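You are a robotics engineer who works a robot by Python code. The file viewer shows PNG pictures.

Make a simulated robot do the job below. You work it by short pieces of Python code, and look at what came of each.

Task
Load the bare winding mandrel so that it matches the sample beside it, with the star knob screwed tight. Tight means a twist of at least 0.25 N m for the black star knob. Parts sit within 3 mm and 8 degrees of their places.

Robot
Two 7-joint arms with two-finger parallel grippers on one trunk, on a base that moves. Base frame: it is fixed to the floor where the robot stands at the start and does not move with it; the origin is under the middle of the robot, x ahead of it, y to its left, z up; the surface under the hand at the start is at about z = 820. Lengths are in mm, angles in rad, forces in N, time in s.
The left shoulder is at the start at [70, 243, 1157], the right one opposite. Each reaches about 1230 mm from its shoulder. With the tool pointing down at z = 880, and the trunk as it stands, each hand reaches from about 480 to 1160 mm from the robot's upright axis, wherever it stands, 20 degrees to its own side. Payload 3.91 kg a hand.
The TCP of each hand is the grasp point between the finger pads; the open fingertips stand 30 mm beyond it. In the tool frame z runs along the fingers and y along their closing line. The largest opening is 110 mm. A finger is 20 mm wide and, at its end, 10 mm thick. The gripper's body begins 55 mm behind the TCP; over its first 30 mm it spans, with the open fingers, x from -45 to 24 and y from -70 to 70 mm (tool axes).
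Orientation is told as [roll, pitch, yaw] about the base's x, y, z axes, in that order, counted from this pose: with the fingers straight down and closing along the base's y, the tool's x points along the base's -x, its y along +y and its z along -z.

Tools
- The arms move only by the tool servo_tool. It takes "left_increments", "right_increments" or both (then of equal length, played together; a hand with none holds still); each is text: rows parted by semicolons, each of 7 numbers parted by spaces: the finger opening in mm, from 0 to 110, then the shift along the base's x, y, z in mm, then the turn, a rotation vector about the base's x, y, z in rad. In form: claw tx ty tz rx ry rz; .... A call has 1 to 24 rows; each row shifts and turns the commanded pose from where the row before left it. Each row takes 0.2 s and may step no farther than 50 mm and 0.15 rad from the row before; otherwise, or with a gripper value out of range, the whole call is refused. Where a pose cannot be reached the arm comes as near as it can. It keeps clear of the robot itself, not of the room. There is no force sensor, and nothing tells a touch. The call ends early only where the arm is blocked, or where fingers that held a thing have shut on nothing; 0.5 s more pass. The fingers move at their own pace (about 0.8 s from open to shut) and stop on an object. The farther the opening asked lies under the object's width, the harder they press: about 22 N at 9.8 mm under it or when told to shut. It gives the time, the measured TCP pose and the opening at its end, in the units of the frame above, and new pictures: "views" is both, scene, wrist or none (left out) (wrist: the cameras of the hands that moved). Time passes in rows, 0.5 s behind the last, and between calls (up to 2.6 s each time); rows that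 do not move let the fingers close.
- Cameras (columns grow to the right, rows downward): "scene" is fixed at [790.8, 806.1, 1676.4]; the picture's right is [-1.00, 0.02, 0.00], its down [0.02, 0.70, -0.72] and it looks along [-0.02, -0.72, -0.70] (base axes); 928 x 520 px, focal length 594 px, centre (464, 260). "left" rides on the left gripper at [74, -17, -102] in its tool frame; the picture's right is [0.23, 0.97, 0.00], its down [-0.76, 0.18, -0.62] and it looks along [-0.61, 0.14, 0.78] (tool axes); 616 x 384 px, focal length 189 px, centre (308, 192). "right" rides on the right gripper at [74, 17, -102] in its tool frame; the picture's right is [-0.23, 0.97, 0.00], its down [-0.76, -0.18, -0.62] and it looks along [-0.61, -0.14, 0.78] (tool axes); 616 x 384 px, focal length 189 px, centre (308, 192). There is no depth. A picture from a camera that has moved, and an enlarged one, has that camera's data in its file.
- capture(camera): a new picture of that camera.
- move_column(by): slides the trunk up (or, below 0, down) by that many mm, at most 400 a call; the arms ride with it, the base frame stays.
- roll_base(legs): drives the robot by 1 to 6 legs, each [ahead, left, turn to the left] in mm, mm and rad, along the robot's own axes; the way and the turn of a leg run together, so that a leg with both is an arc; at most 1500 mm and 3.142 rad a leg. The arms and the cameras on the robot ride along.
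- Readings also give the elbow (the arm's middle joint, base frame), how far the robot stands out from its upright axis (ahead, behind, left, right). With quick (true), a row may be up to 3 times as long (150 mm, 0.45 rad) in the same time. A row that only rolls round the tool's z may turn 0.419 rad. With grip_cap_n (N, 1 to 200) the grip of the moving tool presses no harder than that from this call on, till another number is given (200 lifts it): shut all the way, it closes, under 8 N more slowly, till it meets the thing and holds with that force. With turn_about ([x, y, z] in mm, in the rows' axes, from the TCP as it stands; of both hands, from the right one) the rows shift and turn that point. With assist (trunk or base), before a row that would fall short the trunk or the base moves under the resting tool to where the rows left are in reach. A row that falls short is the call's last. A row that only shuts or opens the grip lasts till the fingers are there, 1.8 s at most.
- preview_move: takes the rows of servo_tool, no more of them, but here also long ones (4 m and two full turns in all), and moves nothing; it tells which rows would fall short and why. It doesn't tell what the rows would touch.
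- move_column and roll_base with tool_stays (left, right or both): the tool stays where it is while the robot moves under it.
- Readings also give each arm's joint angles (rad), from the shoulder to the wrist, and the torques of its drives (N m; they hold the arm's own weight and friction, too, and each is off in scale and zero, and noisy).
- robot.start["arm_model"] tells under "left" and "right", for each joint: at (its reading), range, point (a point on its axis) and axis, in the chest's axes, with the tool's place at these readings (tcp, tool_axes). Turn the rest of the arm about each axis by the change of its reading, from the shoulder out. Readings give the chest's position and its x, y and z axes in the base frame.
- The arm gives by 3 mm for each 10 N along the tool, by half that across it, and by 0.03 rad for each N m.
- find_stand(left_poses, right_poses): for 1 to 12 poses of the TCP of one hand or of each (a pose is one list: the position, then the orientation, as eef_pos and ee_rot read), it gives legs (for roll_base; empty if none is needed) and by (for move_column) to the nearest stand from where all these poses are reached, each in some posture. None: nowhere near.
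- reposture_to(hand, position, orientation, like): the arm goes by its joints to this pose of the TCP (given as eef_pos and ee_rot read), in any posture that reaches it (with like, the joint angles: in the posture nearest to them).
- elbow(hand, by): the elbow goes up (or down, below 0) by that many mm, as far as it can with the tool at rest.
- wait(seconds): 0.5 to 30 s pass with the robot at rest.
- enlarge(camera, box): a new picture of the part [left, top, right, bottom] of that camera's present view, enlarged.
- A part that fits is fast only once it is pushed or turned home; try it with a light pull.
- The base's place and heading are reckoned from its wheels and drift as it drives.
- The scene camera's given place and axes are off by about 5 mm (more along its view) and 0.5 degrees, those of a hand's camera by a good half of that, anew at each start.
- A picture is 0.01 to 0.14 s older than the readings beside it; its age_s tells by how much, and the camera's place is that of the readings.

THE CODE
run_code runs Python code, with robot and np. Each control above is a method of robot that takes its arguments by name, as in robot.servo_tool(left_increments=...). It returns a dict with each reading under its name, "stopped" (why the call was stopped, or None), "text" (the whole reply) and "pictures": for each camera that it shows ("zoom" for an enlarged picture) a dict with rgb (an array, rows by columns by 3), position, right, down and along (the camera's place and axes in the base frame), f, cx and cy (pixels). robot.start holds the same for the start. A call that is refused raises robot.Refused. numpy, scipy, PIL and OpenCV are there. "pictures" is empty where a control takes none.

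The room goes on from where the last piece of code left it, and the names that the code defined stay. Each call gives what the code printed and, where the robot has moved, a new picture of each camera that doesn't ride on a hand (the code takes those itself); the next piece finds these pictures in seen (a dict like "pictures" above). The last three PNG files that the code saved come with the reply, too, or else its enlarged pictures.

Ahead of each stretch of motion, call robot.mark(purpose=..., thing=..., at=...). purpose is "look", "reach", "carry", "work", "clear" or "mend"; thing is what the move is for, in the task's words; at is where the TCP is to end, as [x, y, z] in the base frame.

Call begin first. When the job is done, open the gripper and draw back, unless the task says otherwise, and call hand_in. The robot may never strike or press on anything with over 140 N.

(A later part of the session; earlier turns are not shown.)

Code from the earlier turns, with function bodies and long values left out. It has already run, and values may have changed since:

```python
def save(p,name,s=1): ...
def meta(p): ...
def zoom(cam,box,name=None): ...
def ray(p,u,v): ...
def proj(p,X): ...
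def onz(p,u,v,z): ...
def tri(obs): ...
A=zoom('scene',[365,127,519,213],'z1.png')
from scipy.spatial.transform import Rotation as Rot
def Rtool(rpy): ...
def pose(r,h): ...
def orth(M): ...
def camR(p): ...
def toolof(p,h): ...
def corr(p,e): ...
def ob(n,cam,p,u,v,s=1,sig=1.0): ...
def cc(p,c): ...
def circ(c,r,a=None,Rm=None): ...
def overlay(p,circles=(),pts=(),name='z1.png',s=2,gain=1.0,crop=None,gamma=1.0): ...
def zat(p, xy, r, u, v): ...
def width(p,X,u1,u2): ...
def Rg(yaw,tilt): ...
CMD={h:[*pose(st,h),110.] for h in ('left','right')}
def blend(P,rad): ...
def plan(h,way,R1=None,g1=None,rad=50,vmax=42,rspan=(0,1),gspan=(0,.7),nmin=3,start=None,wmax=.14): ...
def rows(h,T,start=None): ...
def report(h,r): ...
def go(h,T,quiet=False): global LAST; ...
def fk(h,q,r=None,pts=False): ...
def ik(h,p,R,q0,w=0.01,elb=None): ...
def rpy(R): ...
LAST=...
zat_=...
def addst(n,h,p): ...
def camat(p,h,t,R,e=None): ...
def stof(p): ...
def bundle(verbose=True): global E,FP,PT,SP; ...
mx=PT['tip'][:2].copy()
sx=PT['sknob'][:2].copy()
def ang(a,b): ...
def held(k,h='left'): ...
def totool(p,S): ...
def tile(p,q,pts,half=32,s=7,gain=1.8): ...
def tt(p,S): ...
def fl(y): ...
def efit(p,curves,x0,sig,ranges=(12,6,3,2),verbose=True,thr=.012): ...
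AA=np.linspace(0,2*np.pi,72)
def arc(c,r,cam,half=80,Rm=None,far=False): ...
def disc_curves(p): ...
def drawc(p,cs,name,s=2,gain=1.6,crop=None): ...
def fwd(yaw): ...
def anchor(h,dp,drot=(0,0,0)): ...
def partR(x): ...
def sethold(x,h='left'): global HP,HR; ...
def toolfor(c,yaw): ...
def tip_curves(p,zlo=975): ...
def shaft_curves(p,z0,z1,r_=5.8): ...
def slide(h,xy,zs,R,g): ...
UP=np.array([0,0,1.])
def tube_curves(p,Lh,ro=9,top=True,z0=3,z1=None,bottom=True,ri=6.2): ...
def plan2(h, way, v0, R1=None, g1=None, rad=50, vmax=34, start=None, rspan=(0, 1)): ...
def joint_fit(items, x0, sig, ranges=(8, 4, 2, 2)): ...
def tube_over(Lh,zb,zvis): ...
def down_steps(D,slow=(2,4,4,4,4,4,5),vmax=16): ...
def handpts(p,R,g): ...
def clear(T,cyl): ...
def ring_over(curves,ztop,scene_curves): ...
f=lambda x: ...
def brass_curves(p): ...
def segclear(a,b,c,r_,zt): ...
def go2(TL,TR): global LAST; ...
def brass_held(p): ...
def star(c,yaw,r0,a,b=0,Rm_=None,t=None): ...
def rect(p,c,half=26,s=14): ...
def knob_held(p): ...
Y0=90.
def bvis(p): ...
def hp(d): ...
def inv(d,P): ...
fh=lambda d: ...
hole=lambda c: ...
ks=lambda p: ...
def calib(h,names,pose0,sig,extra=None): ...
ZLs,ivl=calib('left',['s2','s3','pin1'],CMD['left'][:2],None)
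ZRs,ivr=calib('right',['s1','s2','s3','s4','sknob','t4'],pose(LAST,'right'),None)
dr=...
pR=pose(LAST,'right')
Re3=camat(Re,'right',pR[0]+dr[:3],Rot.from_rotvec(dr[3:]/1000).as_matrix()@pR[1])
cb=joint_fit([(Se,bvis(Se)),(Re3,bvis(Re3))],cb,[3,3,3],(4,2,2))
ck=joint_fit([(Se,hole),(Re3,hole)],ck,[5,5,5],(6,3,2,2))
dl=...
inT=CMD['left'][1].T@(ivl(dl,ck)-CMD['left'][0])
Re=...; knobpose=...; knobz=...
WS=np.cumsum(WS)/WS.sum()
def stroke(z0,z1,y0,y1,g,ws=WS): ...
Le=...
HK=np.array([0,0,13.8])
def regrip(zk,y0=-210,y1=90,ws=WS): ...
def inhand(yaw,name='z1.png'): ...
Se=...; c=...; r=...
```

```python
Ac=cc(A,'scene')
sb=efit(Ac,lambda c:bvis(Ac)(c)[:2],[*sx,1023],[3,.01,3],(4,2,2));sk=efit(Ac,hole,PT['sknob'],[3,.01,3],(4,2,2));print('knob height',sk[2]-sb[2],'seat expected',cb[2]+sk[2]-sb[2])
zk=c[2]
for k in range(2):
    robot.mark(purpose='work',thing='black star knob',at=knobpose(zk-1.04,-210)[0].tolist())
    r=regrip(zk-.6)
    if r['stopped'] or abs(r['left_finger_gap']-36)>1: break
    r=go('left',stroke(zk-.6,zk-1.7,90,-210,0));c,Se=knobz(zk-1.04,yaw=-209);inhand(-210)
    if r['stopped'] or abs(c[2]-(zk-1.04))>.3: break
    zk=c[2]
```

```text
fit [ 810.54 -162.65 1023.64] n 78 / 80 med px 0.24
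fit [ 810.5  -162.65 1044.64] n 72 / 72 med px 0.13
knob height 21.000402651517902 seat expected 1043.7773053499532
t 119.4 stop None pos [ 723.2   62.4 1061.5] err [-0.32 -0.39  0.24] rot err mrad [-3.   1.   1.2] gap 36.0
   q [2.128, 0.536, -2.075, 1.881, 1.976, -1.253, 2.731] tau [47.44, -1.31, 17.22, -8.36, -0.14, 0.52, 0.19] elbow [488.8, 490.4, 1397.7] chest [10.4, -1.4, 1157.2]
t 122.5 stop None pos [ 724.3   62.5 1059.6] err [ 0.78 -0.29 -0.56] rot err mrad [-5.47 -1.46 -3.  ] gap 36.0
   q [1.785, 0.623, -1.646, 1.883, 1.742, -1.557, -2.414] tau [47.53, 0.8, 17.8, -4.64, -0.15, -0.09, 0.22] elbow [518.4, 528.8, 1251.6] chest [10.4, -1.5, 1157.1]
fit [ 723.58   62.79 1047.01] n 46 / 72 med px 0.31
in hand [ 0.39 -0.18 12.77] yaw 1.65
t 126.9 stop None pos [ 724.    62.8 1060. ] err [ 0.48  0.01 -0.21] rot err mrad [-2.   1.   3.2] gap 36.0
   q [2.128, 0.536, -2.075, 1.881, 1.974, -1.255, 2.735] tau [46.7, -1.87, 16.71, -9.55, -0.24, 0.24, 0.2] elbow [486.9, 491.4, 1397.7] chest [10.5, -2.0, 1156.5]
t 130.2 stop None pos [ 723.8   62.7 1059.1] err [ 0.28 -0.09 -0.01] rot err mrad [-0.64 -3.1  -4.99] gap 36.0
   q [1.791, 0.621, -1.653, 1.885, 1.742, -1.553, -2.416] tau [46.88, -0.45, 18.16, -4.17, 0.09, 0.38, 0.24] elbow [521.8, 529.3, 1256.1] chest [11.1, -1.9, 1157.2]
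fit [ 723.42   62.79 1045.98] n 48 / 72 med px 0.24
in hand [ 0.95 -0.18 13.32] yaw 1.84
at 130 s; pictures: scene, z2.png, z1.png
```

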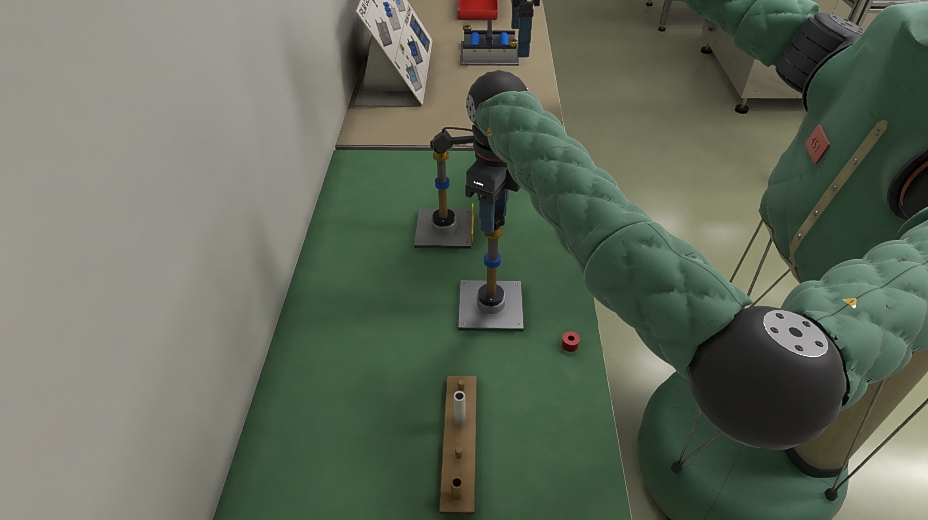

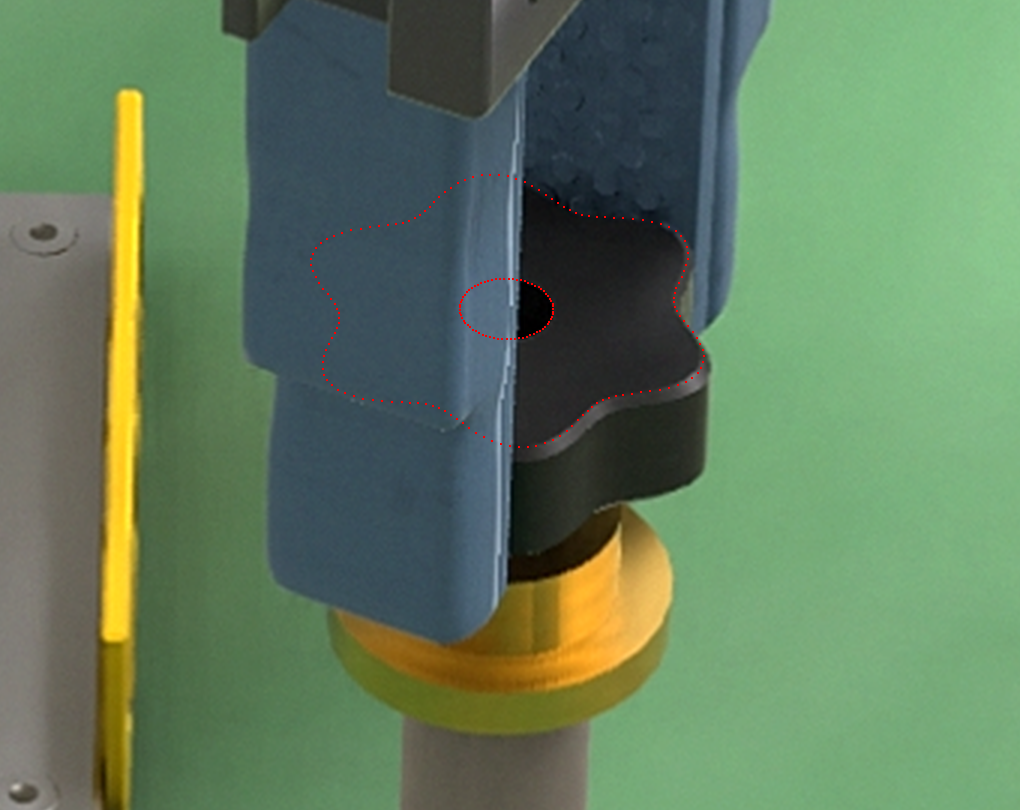

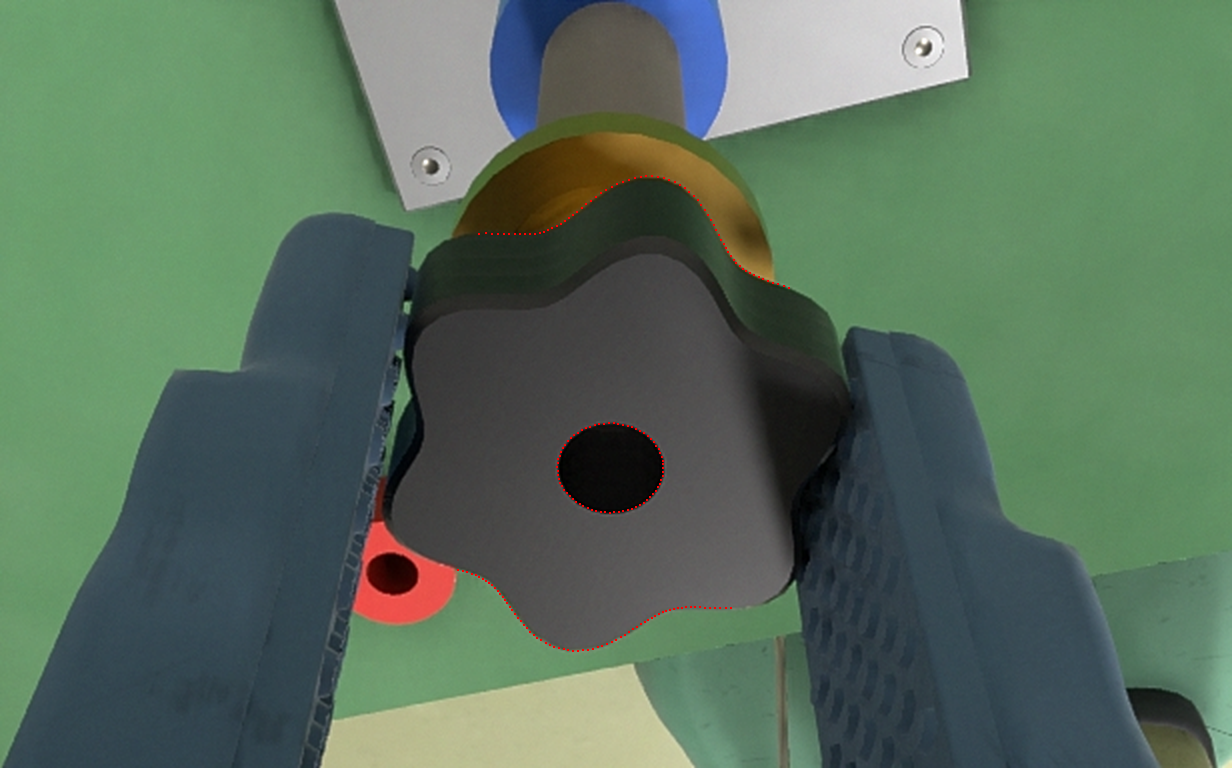

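```python
robot.mark(purpose='work',thing='black star knob',at=knobpose(zk-1.04,-209)[0].tolist())
r=regrip(zk-.4,-210,91);inhand(91)
r=go('left',stroke(zk-.4,zk-1.5,91,-209,0));c,Se=knobz(zk-1.04,yaw=-208);xk=inhand(-209)
if not r['stopped'] and abs(c[2]-(zk-1.04))<.2 and abs(r['left_joint torques'][6]-.19)<.2 and abs(xk[3]+208)<1.5:
    zk=c[2];r=regrip(zk-.4,-209,91.3);inhand(91.3);c,Se=knobz(zk,'z3.png',yaw=92)
```

```text
t 135.0 stop None pos [ 723.4   61.2 1060.4] err [-0.12 -1.59  1.02] rot err mrad [-0.02  1.    5.75] gap 36.0
   q [2.115, 0.539, -2.063, 1.881, 1.963, -1.265, 2.759] tau [44.93, -2.51, 15.96, -7.48, -0.05, 0.18, 0.13] elbow [488.0, 491.8, 1391.0] chest [10.1, -1.8, 1157.6]
in hand [ 0.54 -0.2  12.95] yaw 1.04
t 138.2 stop None pos [ 724.5   62.  1060.2] err [ 0.98 -0.79  1.92] rot err mrad [ 0.69 -4.95  1.56] gap 36.0
   q [1.778, 0.621, -1.641, 1.883, 1.735, -1.564, -2.389] tau [47.18, -1.87, 18.91, -3.85, 0.04, 0.79, 0.43] elbow [522.0, 530.3, 1249.3] chest [10.1, -1.7, 1157.4]
fit [ 723.39   62.79 1044.95] n 49 / 72 med px 0.29
in hand [ 0.57 -0.22 13.08] yaw 1.14
at 138 s; pictures: scene, z2.png, z1.png
```

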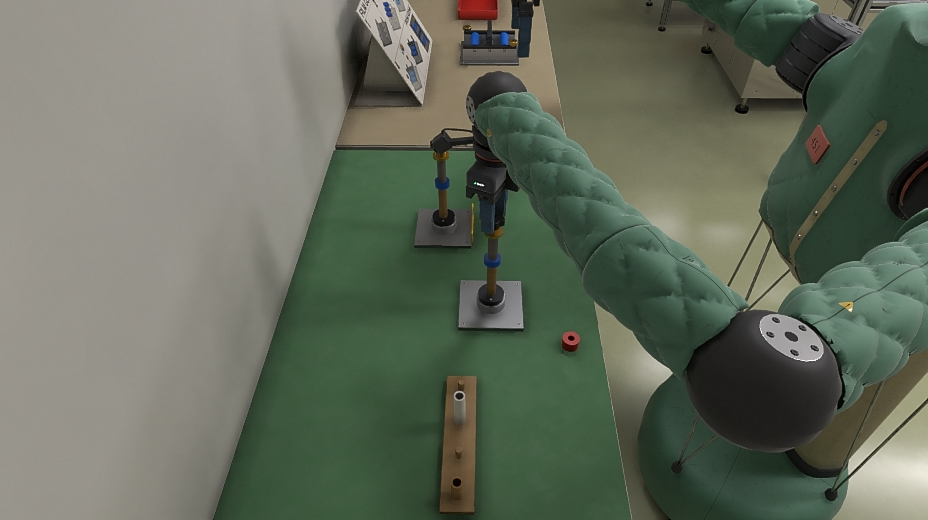

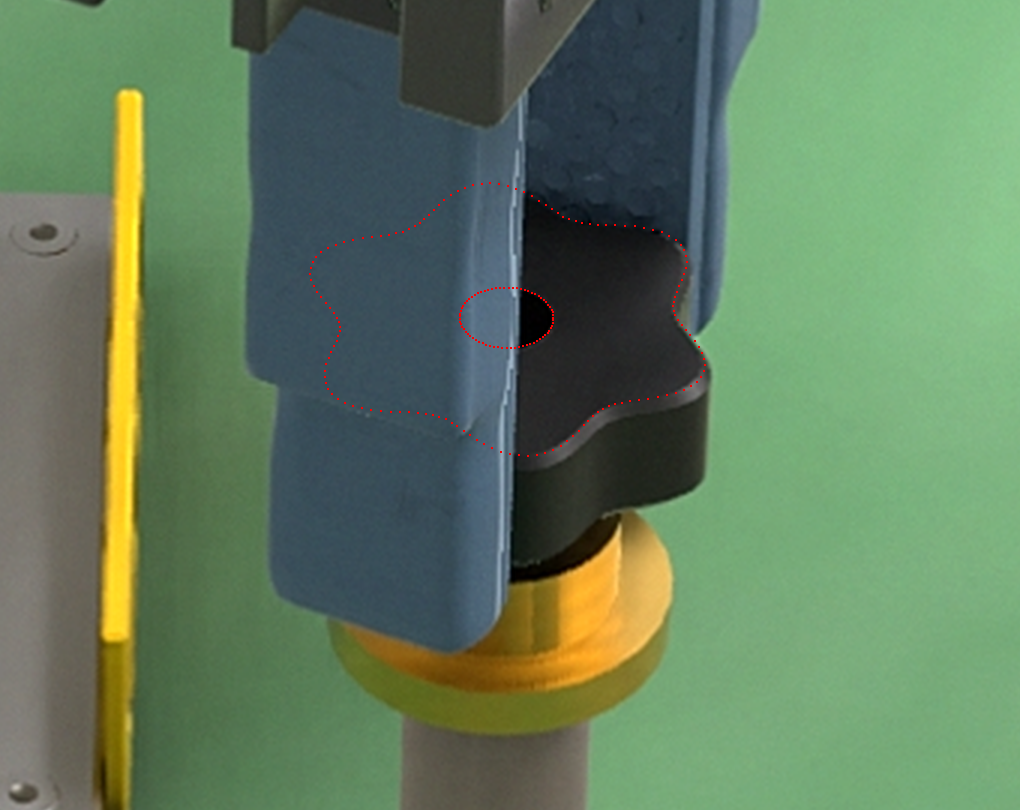

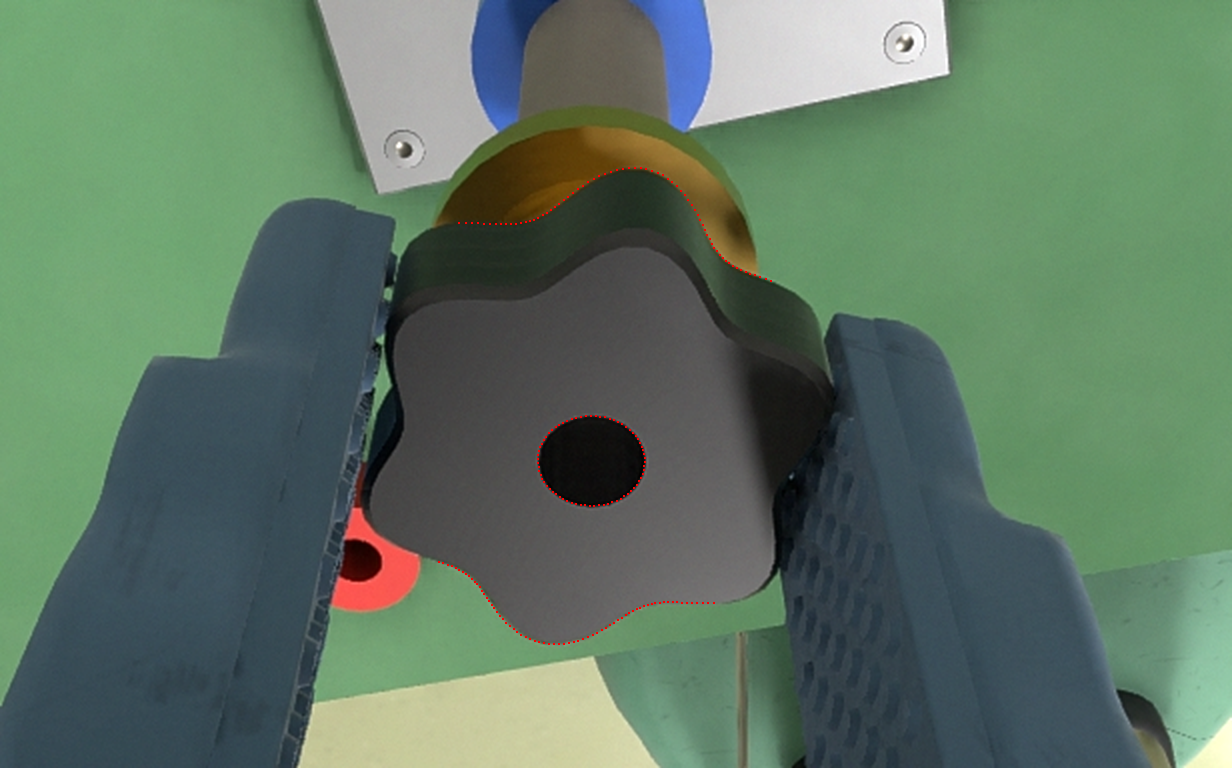

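```python
zk=c[2];robot.mark(purpose='work',thing='black star knob',at=knobpose(1043.8,-150)[0].tolist())
r=regrip(zk-.4,-209,91.3);x0=inhand(91.3);lag0=x0[3]-91.3
yaw=91.3;zc=zk-.4
def turn(d,ws):
    global yaw,zc
    r=go('left',stroke(zc,zc-d*1.25/360,yaw,yaw-d,0,ws));yaw-=d;zc-=d*1.25/360
    xk=inhand(yaw);p,R=pose(r,'left');e=1000*Rot.from_matrix(R@CMD['left'][1].T).as_rotvec()[2]
    print('== yaw',round(yaw,1),'tau7',r['left_joint torques'][6],'lag mrad',round(e,1),'slip',round(xk[3]-yaw-lag0,2),'gap',r['left_finger_gap'])
    return r['stopped'] or r['left_joint torques'][6]<-.05 or e>12 or xk[3]-yaw-lag0>1.0 or r['left_finger_gap']>36.4
hit=turn(120,[.12,.31,.5,.69,.88,1])
while not hit and yaw>-200: hit=turn(30,[.5,1])
c,Se=knobz(1044.2,yaw=yaw+1)
```

```text
t 142.6 stop None pos [ 724.7   61.2 1057.8] err [ 1.18 -1.59 -0.55] rot err mrad [-6.05  1.85  5.51] gap 36.0
   q [2.105, 0.545, -2.053, 1.883, 1.957, -1.265, 2.768] tau [47.94, -0.86, 17.29, -8.03, -0.24, 0.43, 0.08] elbow [491.6, 495.3, 1387.2] chest [11.4, -0.2, 1157.2]
in hand [ 0.22 -0.18 12.42] yaw 0.55
t 144.2 stop None pos [ 722.5   62.8 1057.6] err [-1.02  0.01 -0.34] rot err mrad [ 6.88  4.21 -3.1 ] gap 36.0
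   q [1.944, 0.595, -1.85, 1.88, 1.841, -1.424, 0.719] tau [48.64, -0.83, 18.8, -7.79, -0.7, 0.5, 0.11] elbow [511.3, 514.2, 1318.0] chest [11.0, -1.3, 1158.1]
in hand [ 0.16 -0.18 12.67] yaw 0.98
== yaw -28.7 tau7 0.11 lag mrad -3.1 slip 0.44 gap 36.0
t 145.0 stop None pos [ 722.7   62.9 1057.6] err [-0.82  0.11 -0.23] rot err mrad [ 9.25  2.1  -2.51] gap 36.0
   q [1.916, 0.599, -1.815, 1.88, 1.822, -1.452, 0.202] tau [49.24, -1.75, 18.5, -7.61, -0.68, 0.5, 0.14] elbow [511.6, 519.6, 1306.2] chest [10.7, -1.1, 1156.1]
in hand [ 0.21 -0.18 12.7 ] yaw 0.65
== yaw -58.7 tau7 0.14 lag mrad -2.5 slip 0.1 gap 36.0
t 145.8 stop None pos [ 722.9   63.  1057.5] err [-0.62  0.21 -0.23] rot err mrad [10.98  1.24 -0.89] gap 36.0
   q [1.885, 0.606, -1.773, 1.881, 1.799, -1.48, -0.312] tau [48.51, -0.41, 19.69, -5.9, -0.09, 0.54, 0.12] elbow [515.9, 520.9, 1293.8] chest [11.7, -0.5, 1156.4]
in hand [ 0.3  -0.21 12.58] yaw 0.72
== yaw -88.7 tau7 0.12 lag mrad -0.9 slip 0.18 gap 36.0
t 146.7 stop None pos [ 722.7   63.  1059.1] err [-0.82  0.21  1.47] rot err mrad [ 5.74 -2.    1.71] gap 36.0
   q [1.852, 0.613, -1.733, 1.883, 1.777, -1.504, -0.824] tau [47.12, -1.44, 18.39, -4.47, 0.09, 0.33, 0.09] elbow [518.7, 526.8, 1281.5] chest [11.6, -0.7, 1156.4]
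in hand [ 0.39 -0.22 12.46] yaw 0.72
== yaw -118.7 tau7 0.09 lag mrad 1.7 slip 0.17 gap 36.0
t 147.4 stop None pos [ 722.8   62.8 1059. ] err [-0.72  0.01  1.48] rot err mrad [ 6.2  -4.42  1.32] gap 36.0
   q [1.833, 0.614, -1.707, 1.883, 1.763, -1.522, -1.346] tau [47.27, -2.39, 18.88, -4.5, -0.11, 0.74, 0.16] elbow [517.3, 529.0, 1272.7] chest [11.2, -0.7, 1155.7]
in hand [ 0.34 -0.21 12.55] yaw 0.3
== yaw -148.7 tau7 0.16 lag mrad 1.3 slip -0.25 gap 36.0
t 148.3 stop None pos [ 722.9   62.6 1058.8] err [-0.62 -0.19  1.38] rot err mrad [ 4.14 -5.9   2.92] gap 36.0
   q [1.806, 0.62, -1.677, 1.885, 1.747, -1.536, -1.864] tau [46.76, 0.66, 18.07, -4.38, -0.16, 0.06, 0.13] elbow [517.6, 525.6, 1260.6] chest [10.6, -1.3, 1156.3]
in hand [ 0.2  -0.17 12.73] yaw 1.6
== yaw -178.7 tau7 0.13 lag mrad 2.9 slip 1.05 gap 36.0
fit [ 726.87   62.79 1045.21] n 17 / 72 med px 0.34
at 148 s; pictures: scene, z1.png, z2.png
```

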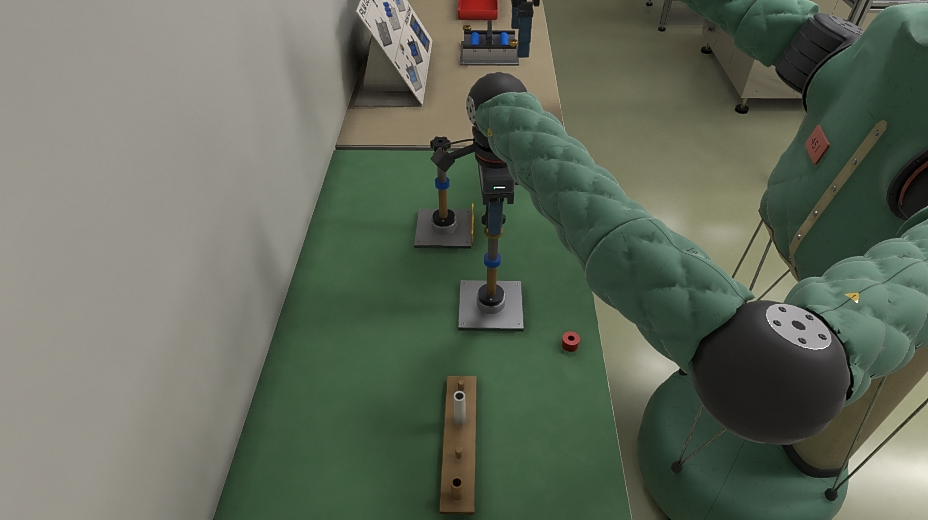

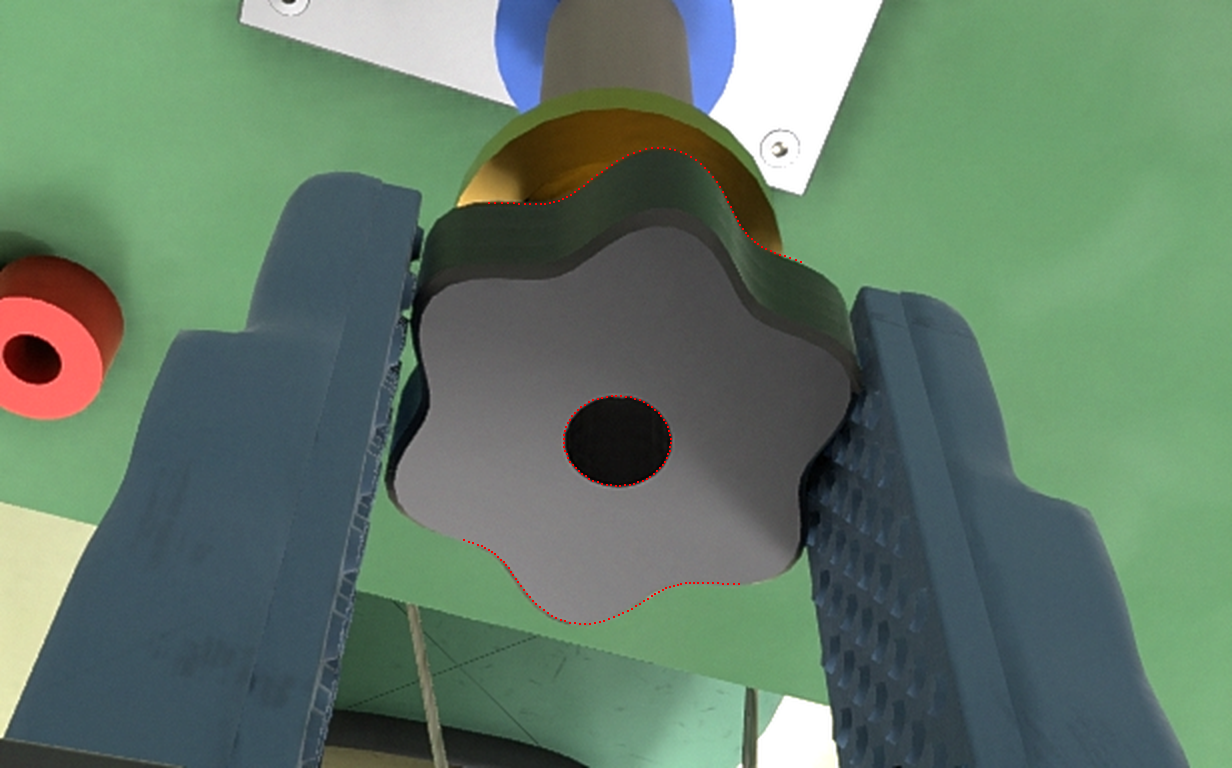

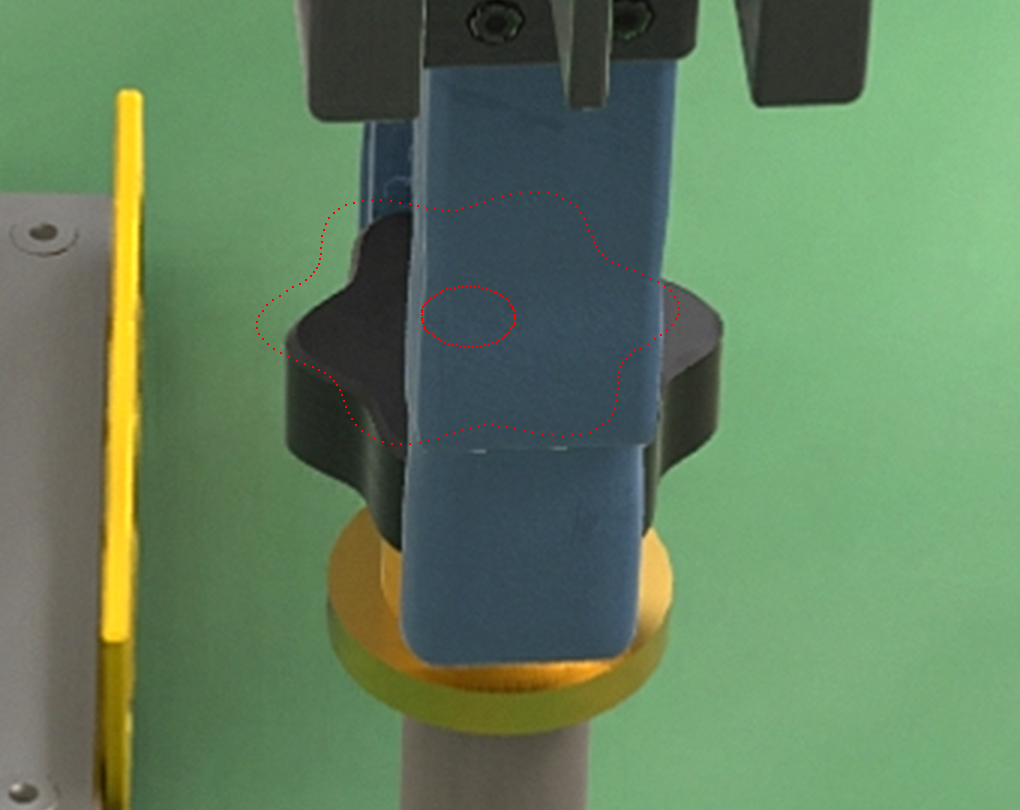

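```python
hit=turn(20,[.5,1]);c,Se=knobz(1044,yaw=yaw+1)
print([l for l in LAST['text'].split('\n') if 'allow' in l])
```

```text
t 149.1 stop None pos [ 722.8   62.5 1058.8] err [-0.72 -0.29  1.45] rot err mrad [-0.34 -7.27  1.79] gap 36.0
   q [1.789, 0.621, -1.655, 1.885, 1.738, -1.55, -2.21] tau [46.68, -0.15, 17.85, -4.61, -0.16, -0.01, 0.15] elbow [519.7, 528.2, 1254.4] chest [10.6, -1.4, 1156.0]
in hand [ 0.37 -0.2  12.47] yaw 0.57
== yaw -198.7 tau7 0.15 lag mrad 1.8 slip 0.02 gap 36.0
fit [ 722.53   62.79 1043.93] n 16 / 72 med px 0.58
["left joints allow a turn about the tool's z of: [0.698, -5.585]"]
at 149 s; pictures: scene, z1.png, z2.png
```

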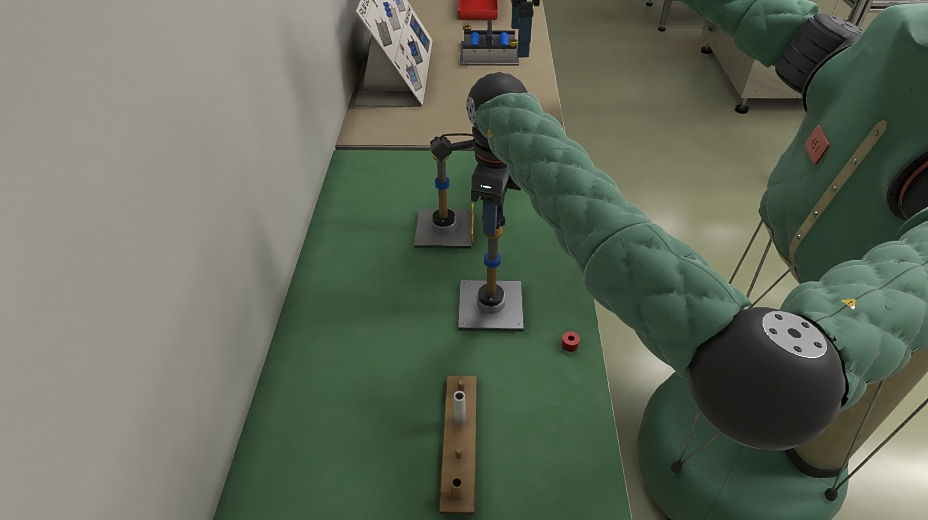

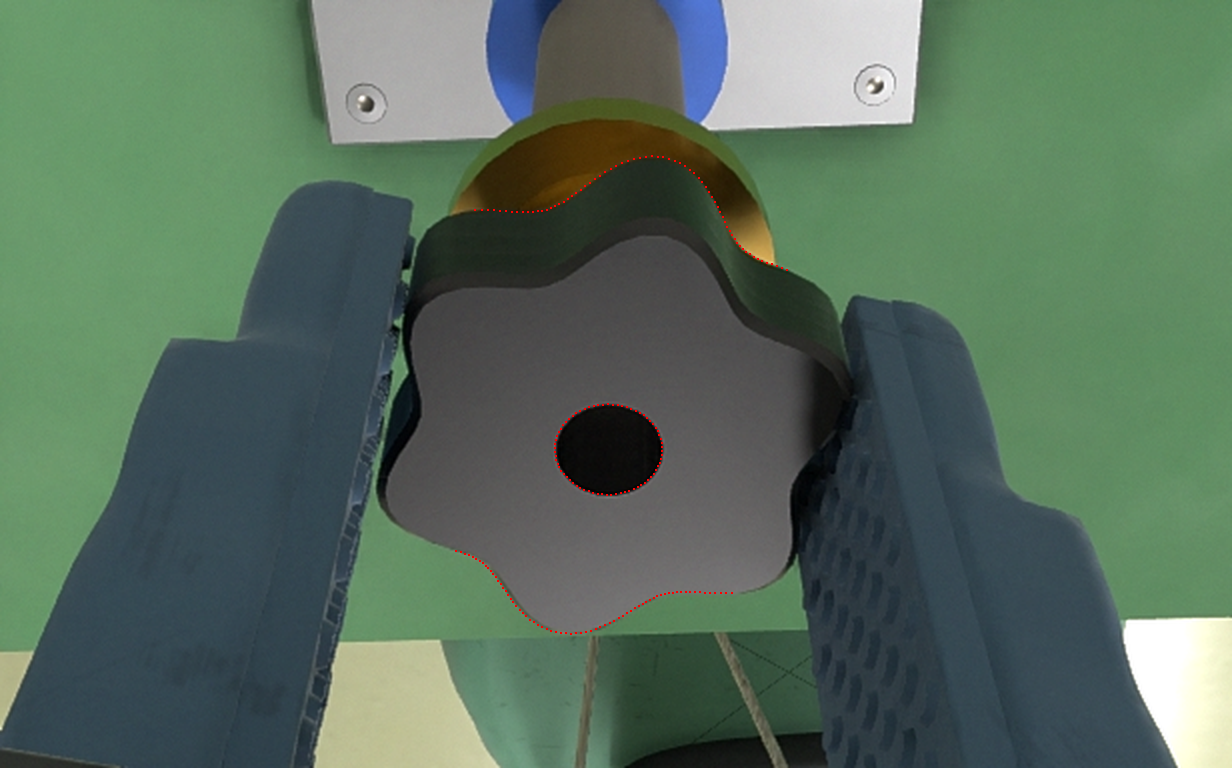

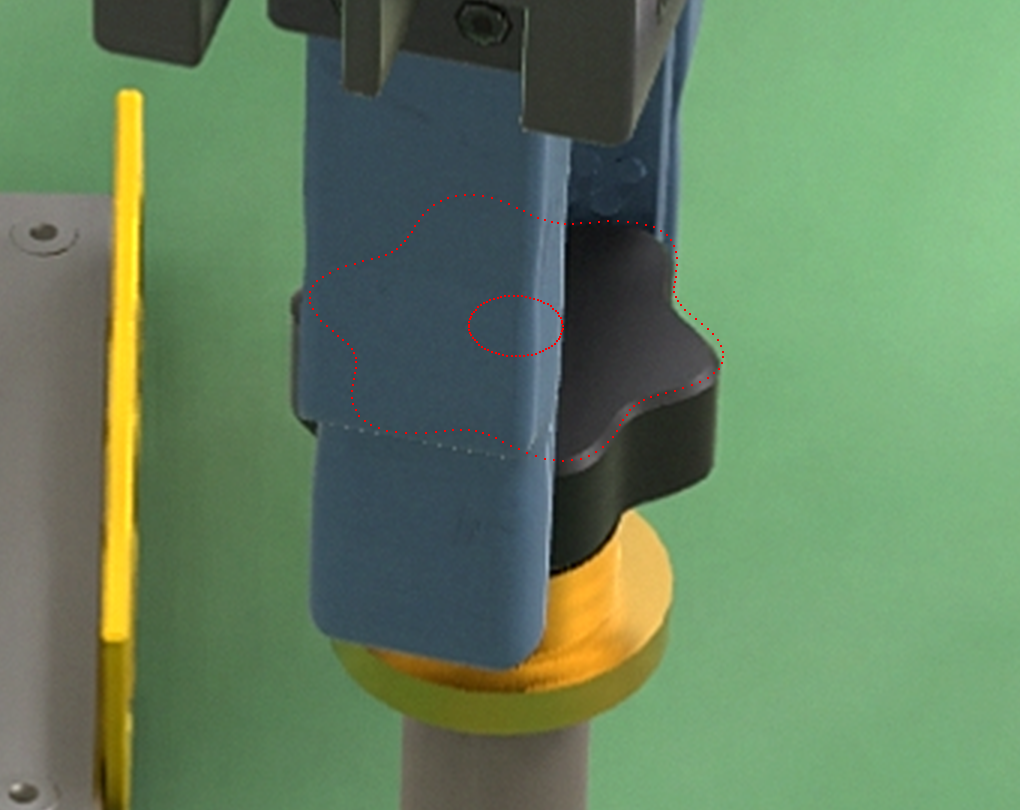

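```python
hit=turn(32,[.5,1]);c,Se=knobz(1043.85,yaw=yaw+1)
print([l for l in LAST['text'].split('\n') if 'allow' in l])
```

```text
t 149.9 stop None pos [ 724.2   62.5 1057.3] err [ 0.68 -0.29  0.06] rot err mrad [-3.38 -5.35 -1.7 ] gap 36.0
   q [1.77, 0.625, -1.632, 1.885, 1.73, -1.564, -2.773] tau [47.98, 3.32, 18.56, -6.29, -0.76, -0.02, 0.12] elbow [522.2, 529.4, 1244.7] chest [10.1, -1.8, 1155.9]
in hand [ 0.29 -0.18 12.59] yaw 0.99
== yaw -230.7 tau7 0.12 lag mrad -1.7 slip 0.45 gap 36.0
fit [ 723.54   62.79 1043.82] n 72 / 72 med px 0.24
["left joints allow a turn about the tool's z of: [0.175, -6.109]"]
at 150 s; pictures: scene, z1.png, z2.png
```

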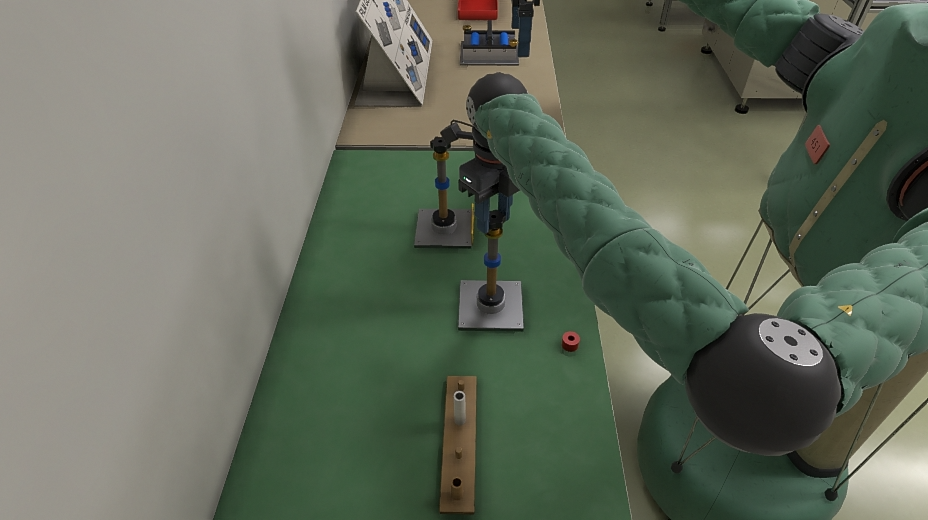

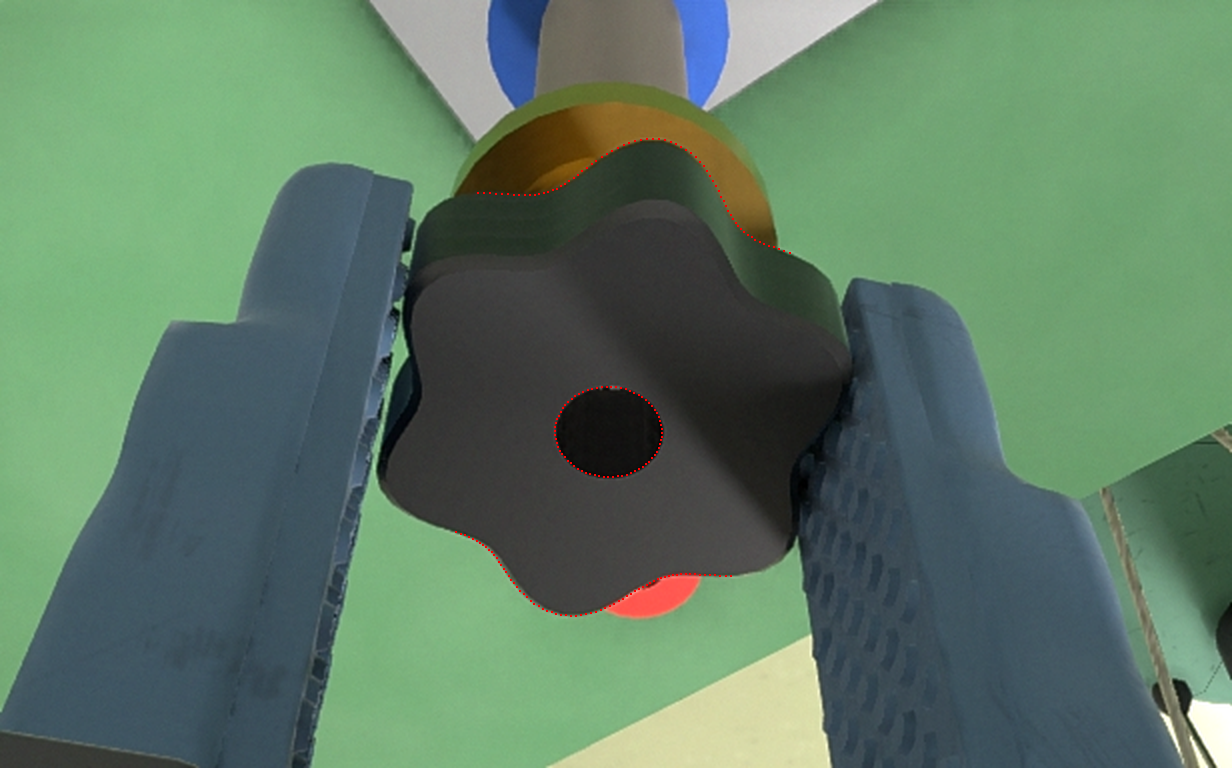

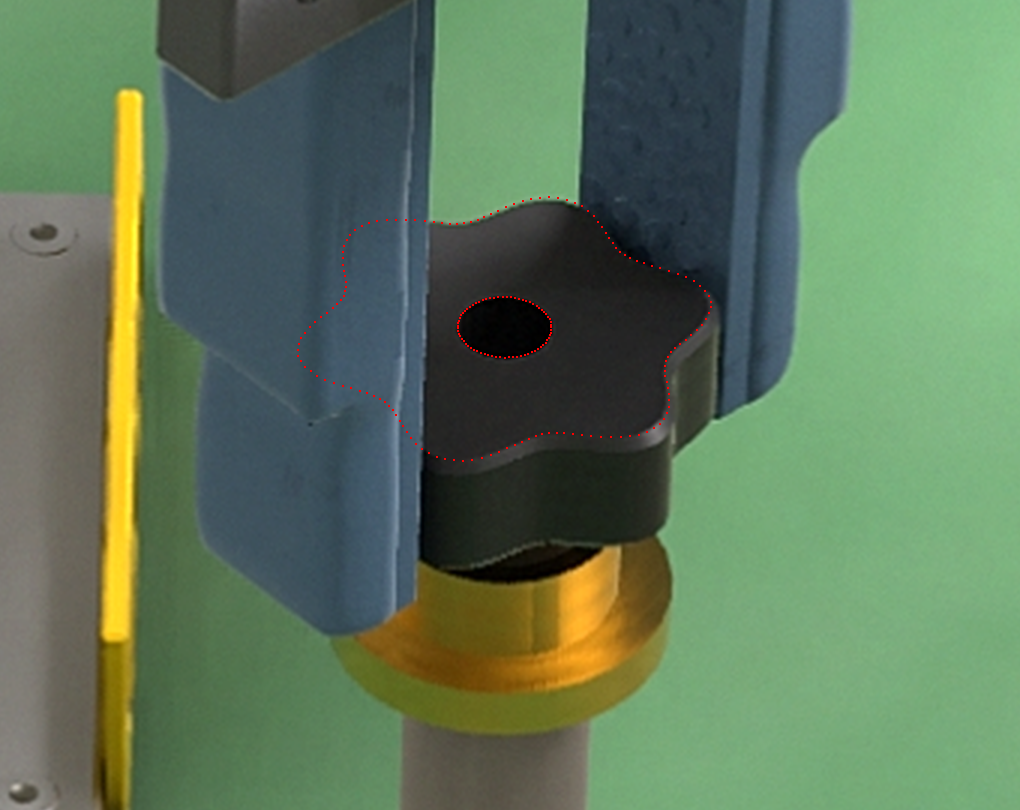

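```python
zk=c[2];w=np.array([.22,.36]+[.41]*5+[.33,.19]);w=np.cumsum(w)/w.sum()
robot.mark(purpose='work',thing='black star knob',at=knobpose(1043.3,-110)[0].tolist())
r=regrip(zk-.4,yaw,yaw+180,w);yaw+=180;zc=zk-.4;x0=inhand(yaw);lag0=.9
hit=False
while not hit and yaw>-200: hit=turn(25,[.5,1])
c,Se=knobz(1043.6,yaw=yaw+1)
```

```text
t 153.8 stop None pos [ 724.8   61.8 1057.6] err [ 1.28 -0.99  0.38] rot err mrad [4.36 0.99 0.88] gap 36.0
   q [1.918, 0.6, -1.815, 1.878, 1.822, -1.447, 0.344] tau [46.65, 1.76, 16.85, -5.67, -0.2, -0.57, 0.14] elbow [511.2, 516.1, 1306.5] chest [11.2, -3.0, 1156.6]
in hand [ 2.04 -0.18 12.62] yaw 0.66
t 154.6 stop None pos [ 724.    62.8 1056.6] err [ 0.48  0.01 -0.54] rot err mrad [4.34 3.19 6.22] gap 35.6
   q [1.897, 0.606, -1.789, 1.88, 1.81, -1.464, -0.08] tau [47.1, -0.01, 17.78, -6.36, -0.3, -0.2, 0.11] elbow [513.3, 518.3, 1298.6] chest [11.3, -1.6, 1157.0]
in hand [ 1.04 -0.13 12.57] yaw 12.23
== yaw -75.7 tau7 0.11 lag mrad 6.2 slip 11.33 gap 35.6
fit [ 723.58   62.79 1043.86] n 72 / 72 med px 0.25
at 155 s; pictures: scene, z1.png, z2.png
```

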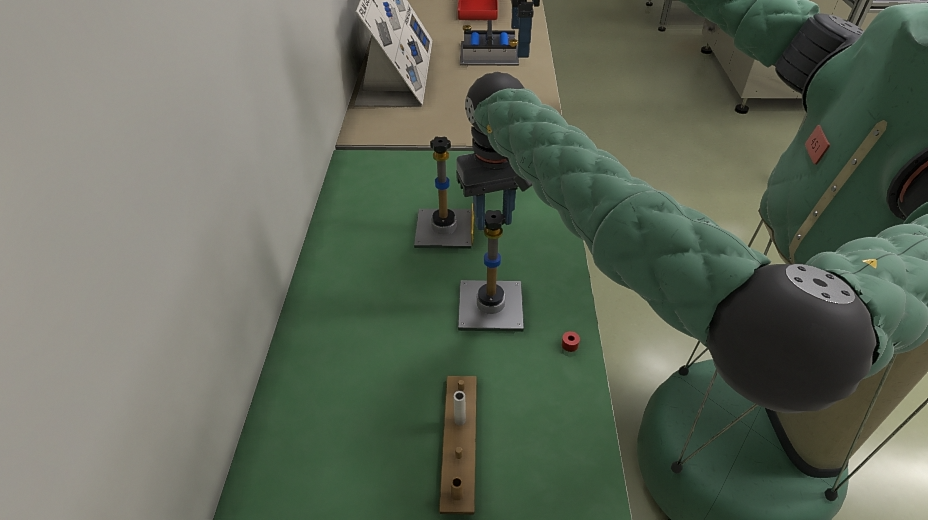

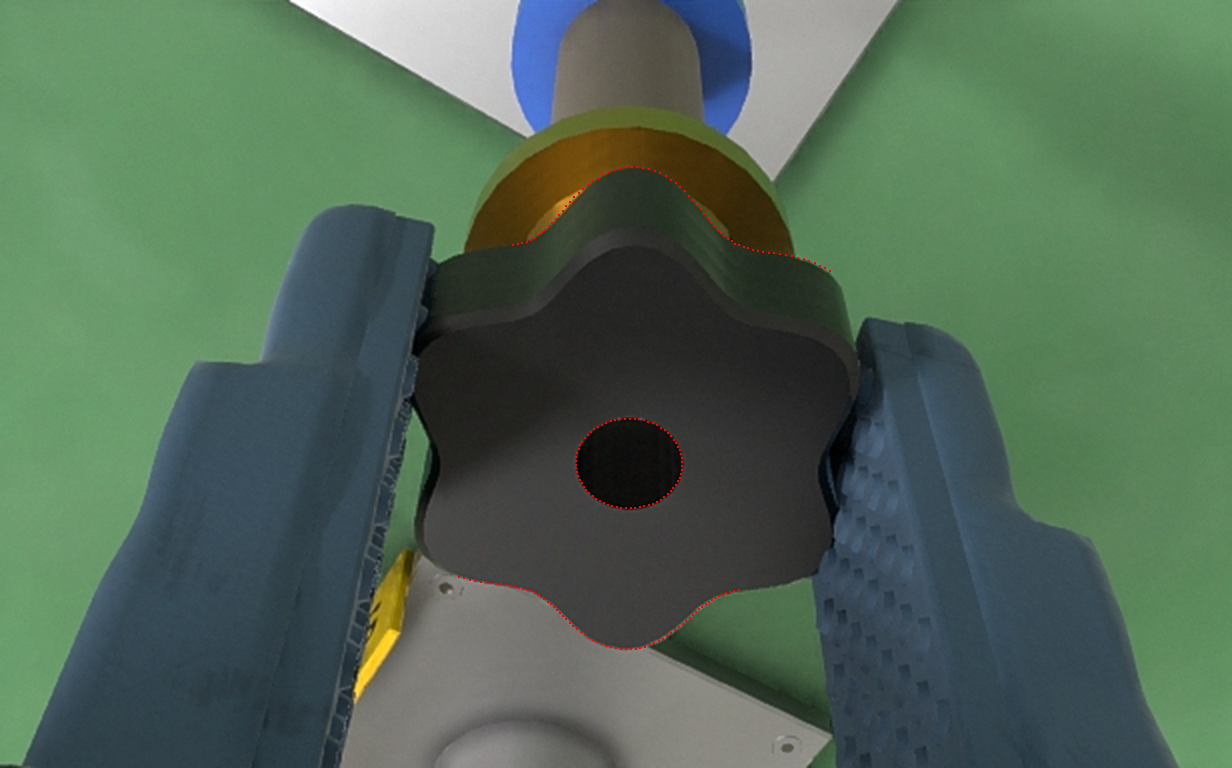

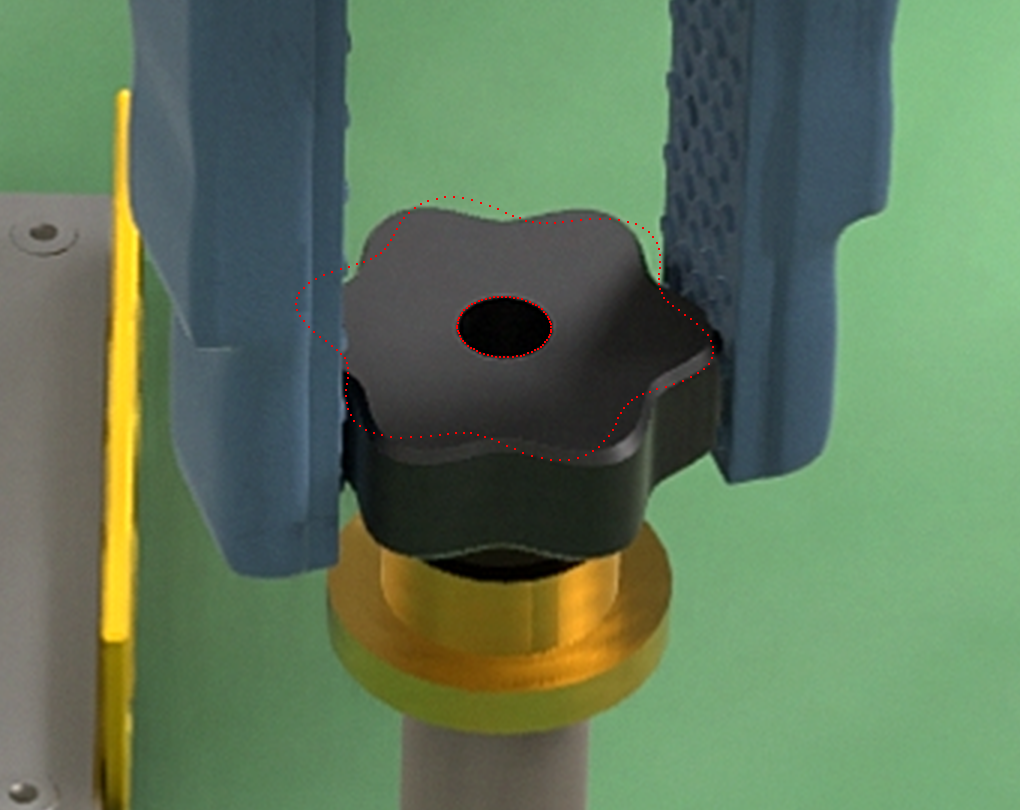

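```python
def inhand(yaw,name='z1.png',guess=None):
    Le=camat(zat_('left',[*mx,1035],140),'left',*CMD['left'][:2]);cc_=CMD['left'][0]+CMD['left'][1]@HK
    xk=efit(Le,knob_held(Le),[*cc_,KG,0,0],[3,3,2,5,.1,.1],(14,7,3,2,2),False);print('in hand',CMD['left'][1].T@(xk[:3]-CMD['left'][0]),'knob yaw',round(xk[3],2));drawc(Le,knob_held(Le)(xk),name);return xk
KG=-63.5
def sceneyaw():
    Se=cc(zat_('scene',[*mx,1035]),'scene')
    f=lambda x:[star([x[0],mx[1],x[1]-1],x[2],18,2,0,None,np.radians(np.linspace(-135,-45,60))),star([x[0],mx[1],x[1]-11.2+x[3]],x[2],18,2,0,None,np.radians(np.linspace(45,135,60))),circ([x[0],mx[1],x[1]],4.25,AA)]
    x=efit(Se,f,[mx[0],1043.85,KG,0],[2,2,20,2],(5,3,2,2));drawc(Se,f(x),'z2.png',s=3,crop=[300,130,640,400],gain=1.8);return x
sceneyaw()
hit=turn(4,[1]);sceneyaw()
```

```text
fit [ 723.58 1043.94  -63.46   -1.3 ] n 192 / 192 med px 0.36
t 155.2 stop None pos [ 724.1   62.9 1057.1] err [ 0.58  0.11 -0.02] rot err mrad [ 5.34  4.06 12.04] gap 35.4
   q [1.89, 0.606, -1.782, 1.878, 1.808, -1.47, -0.143] tau [47.08, 2.34, 17.3, -6.87, -1.12, -0.3, -0.17] elbow [514.5, 520.3, 1298.0] chest [11.0, -2.1, 1157.0]
in hand [ 1.81 -0.23 12.59] knob yaw -63.94
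== yaw -79.7 tau7 -0.17 lag mrad 12.0 slip 14.86 gap 35.4
fit [ 723.58 1043.94  -63.55   -1.3 ] n 192 / 192 med px 0.37
at 155 s; pictures: scene, z1.png, z2.png
```

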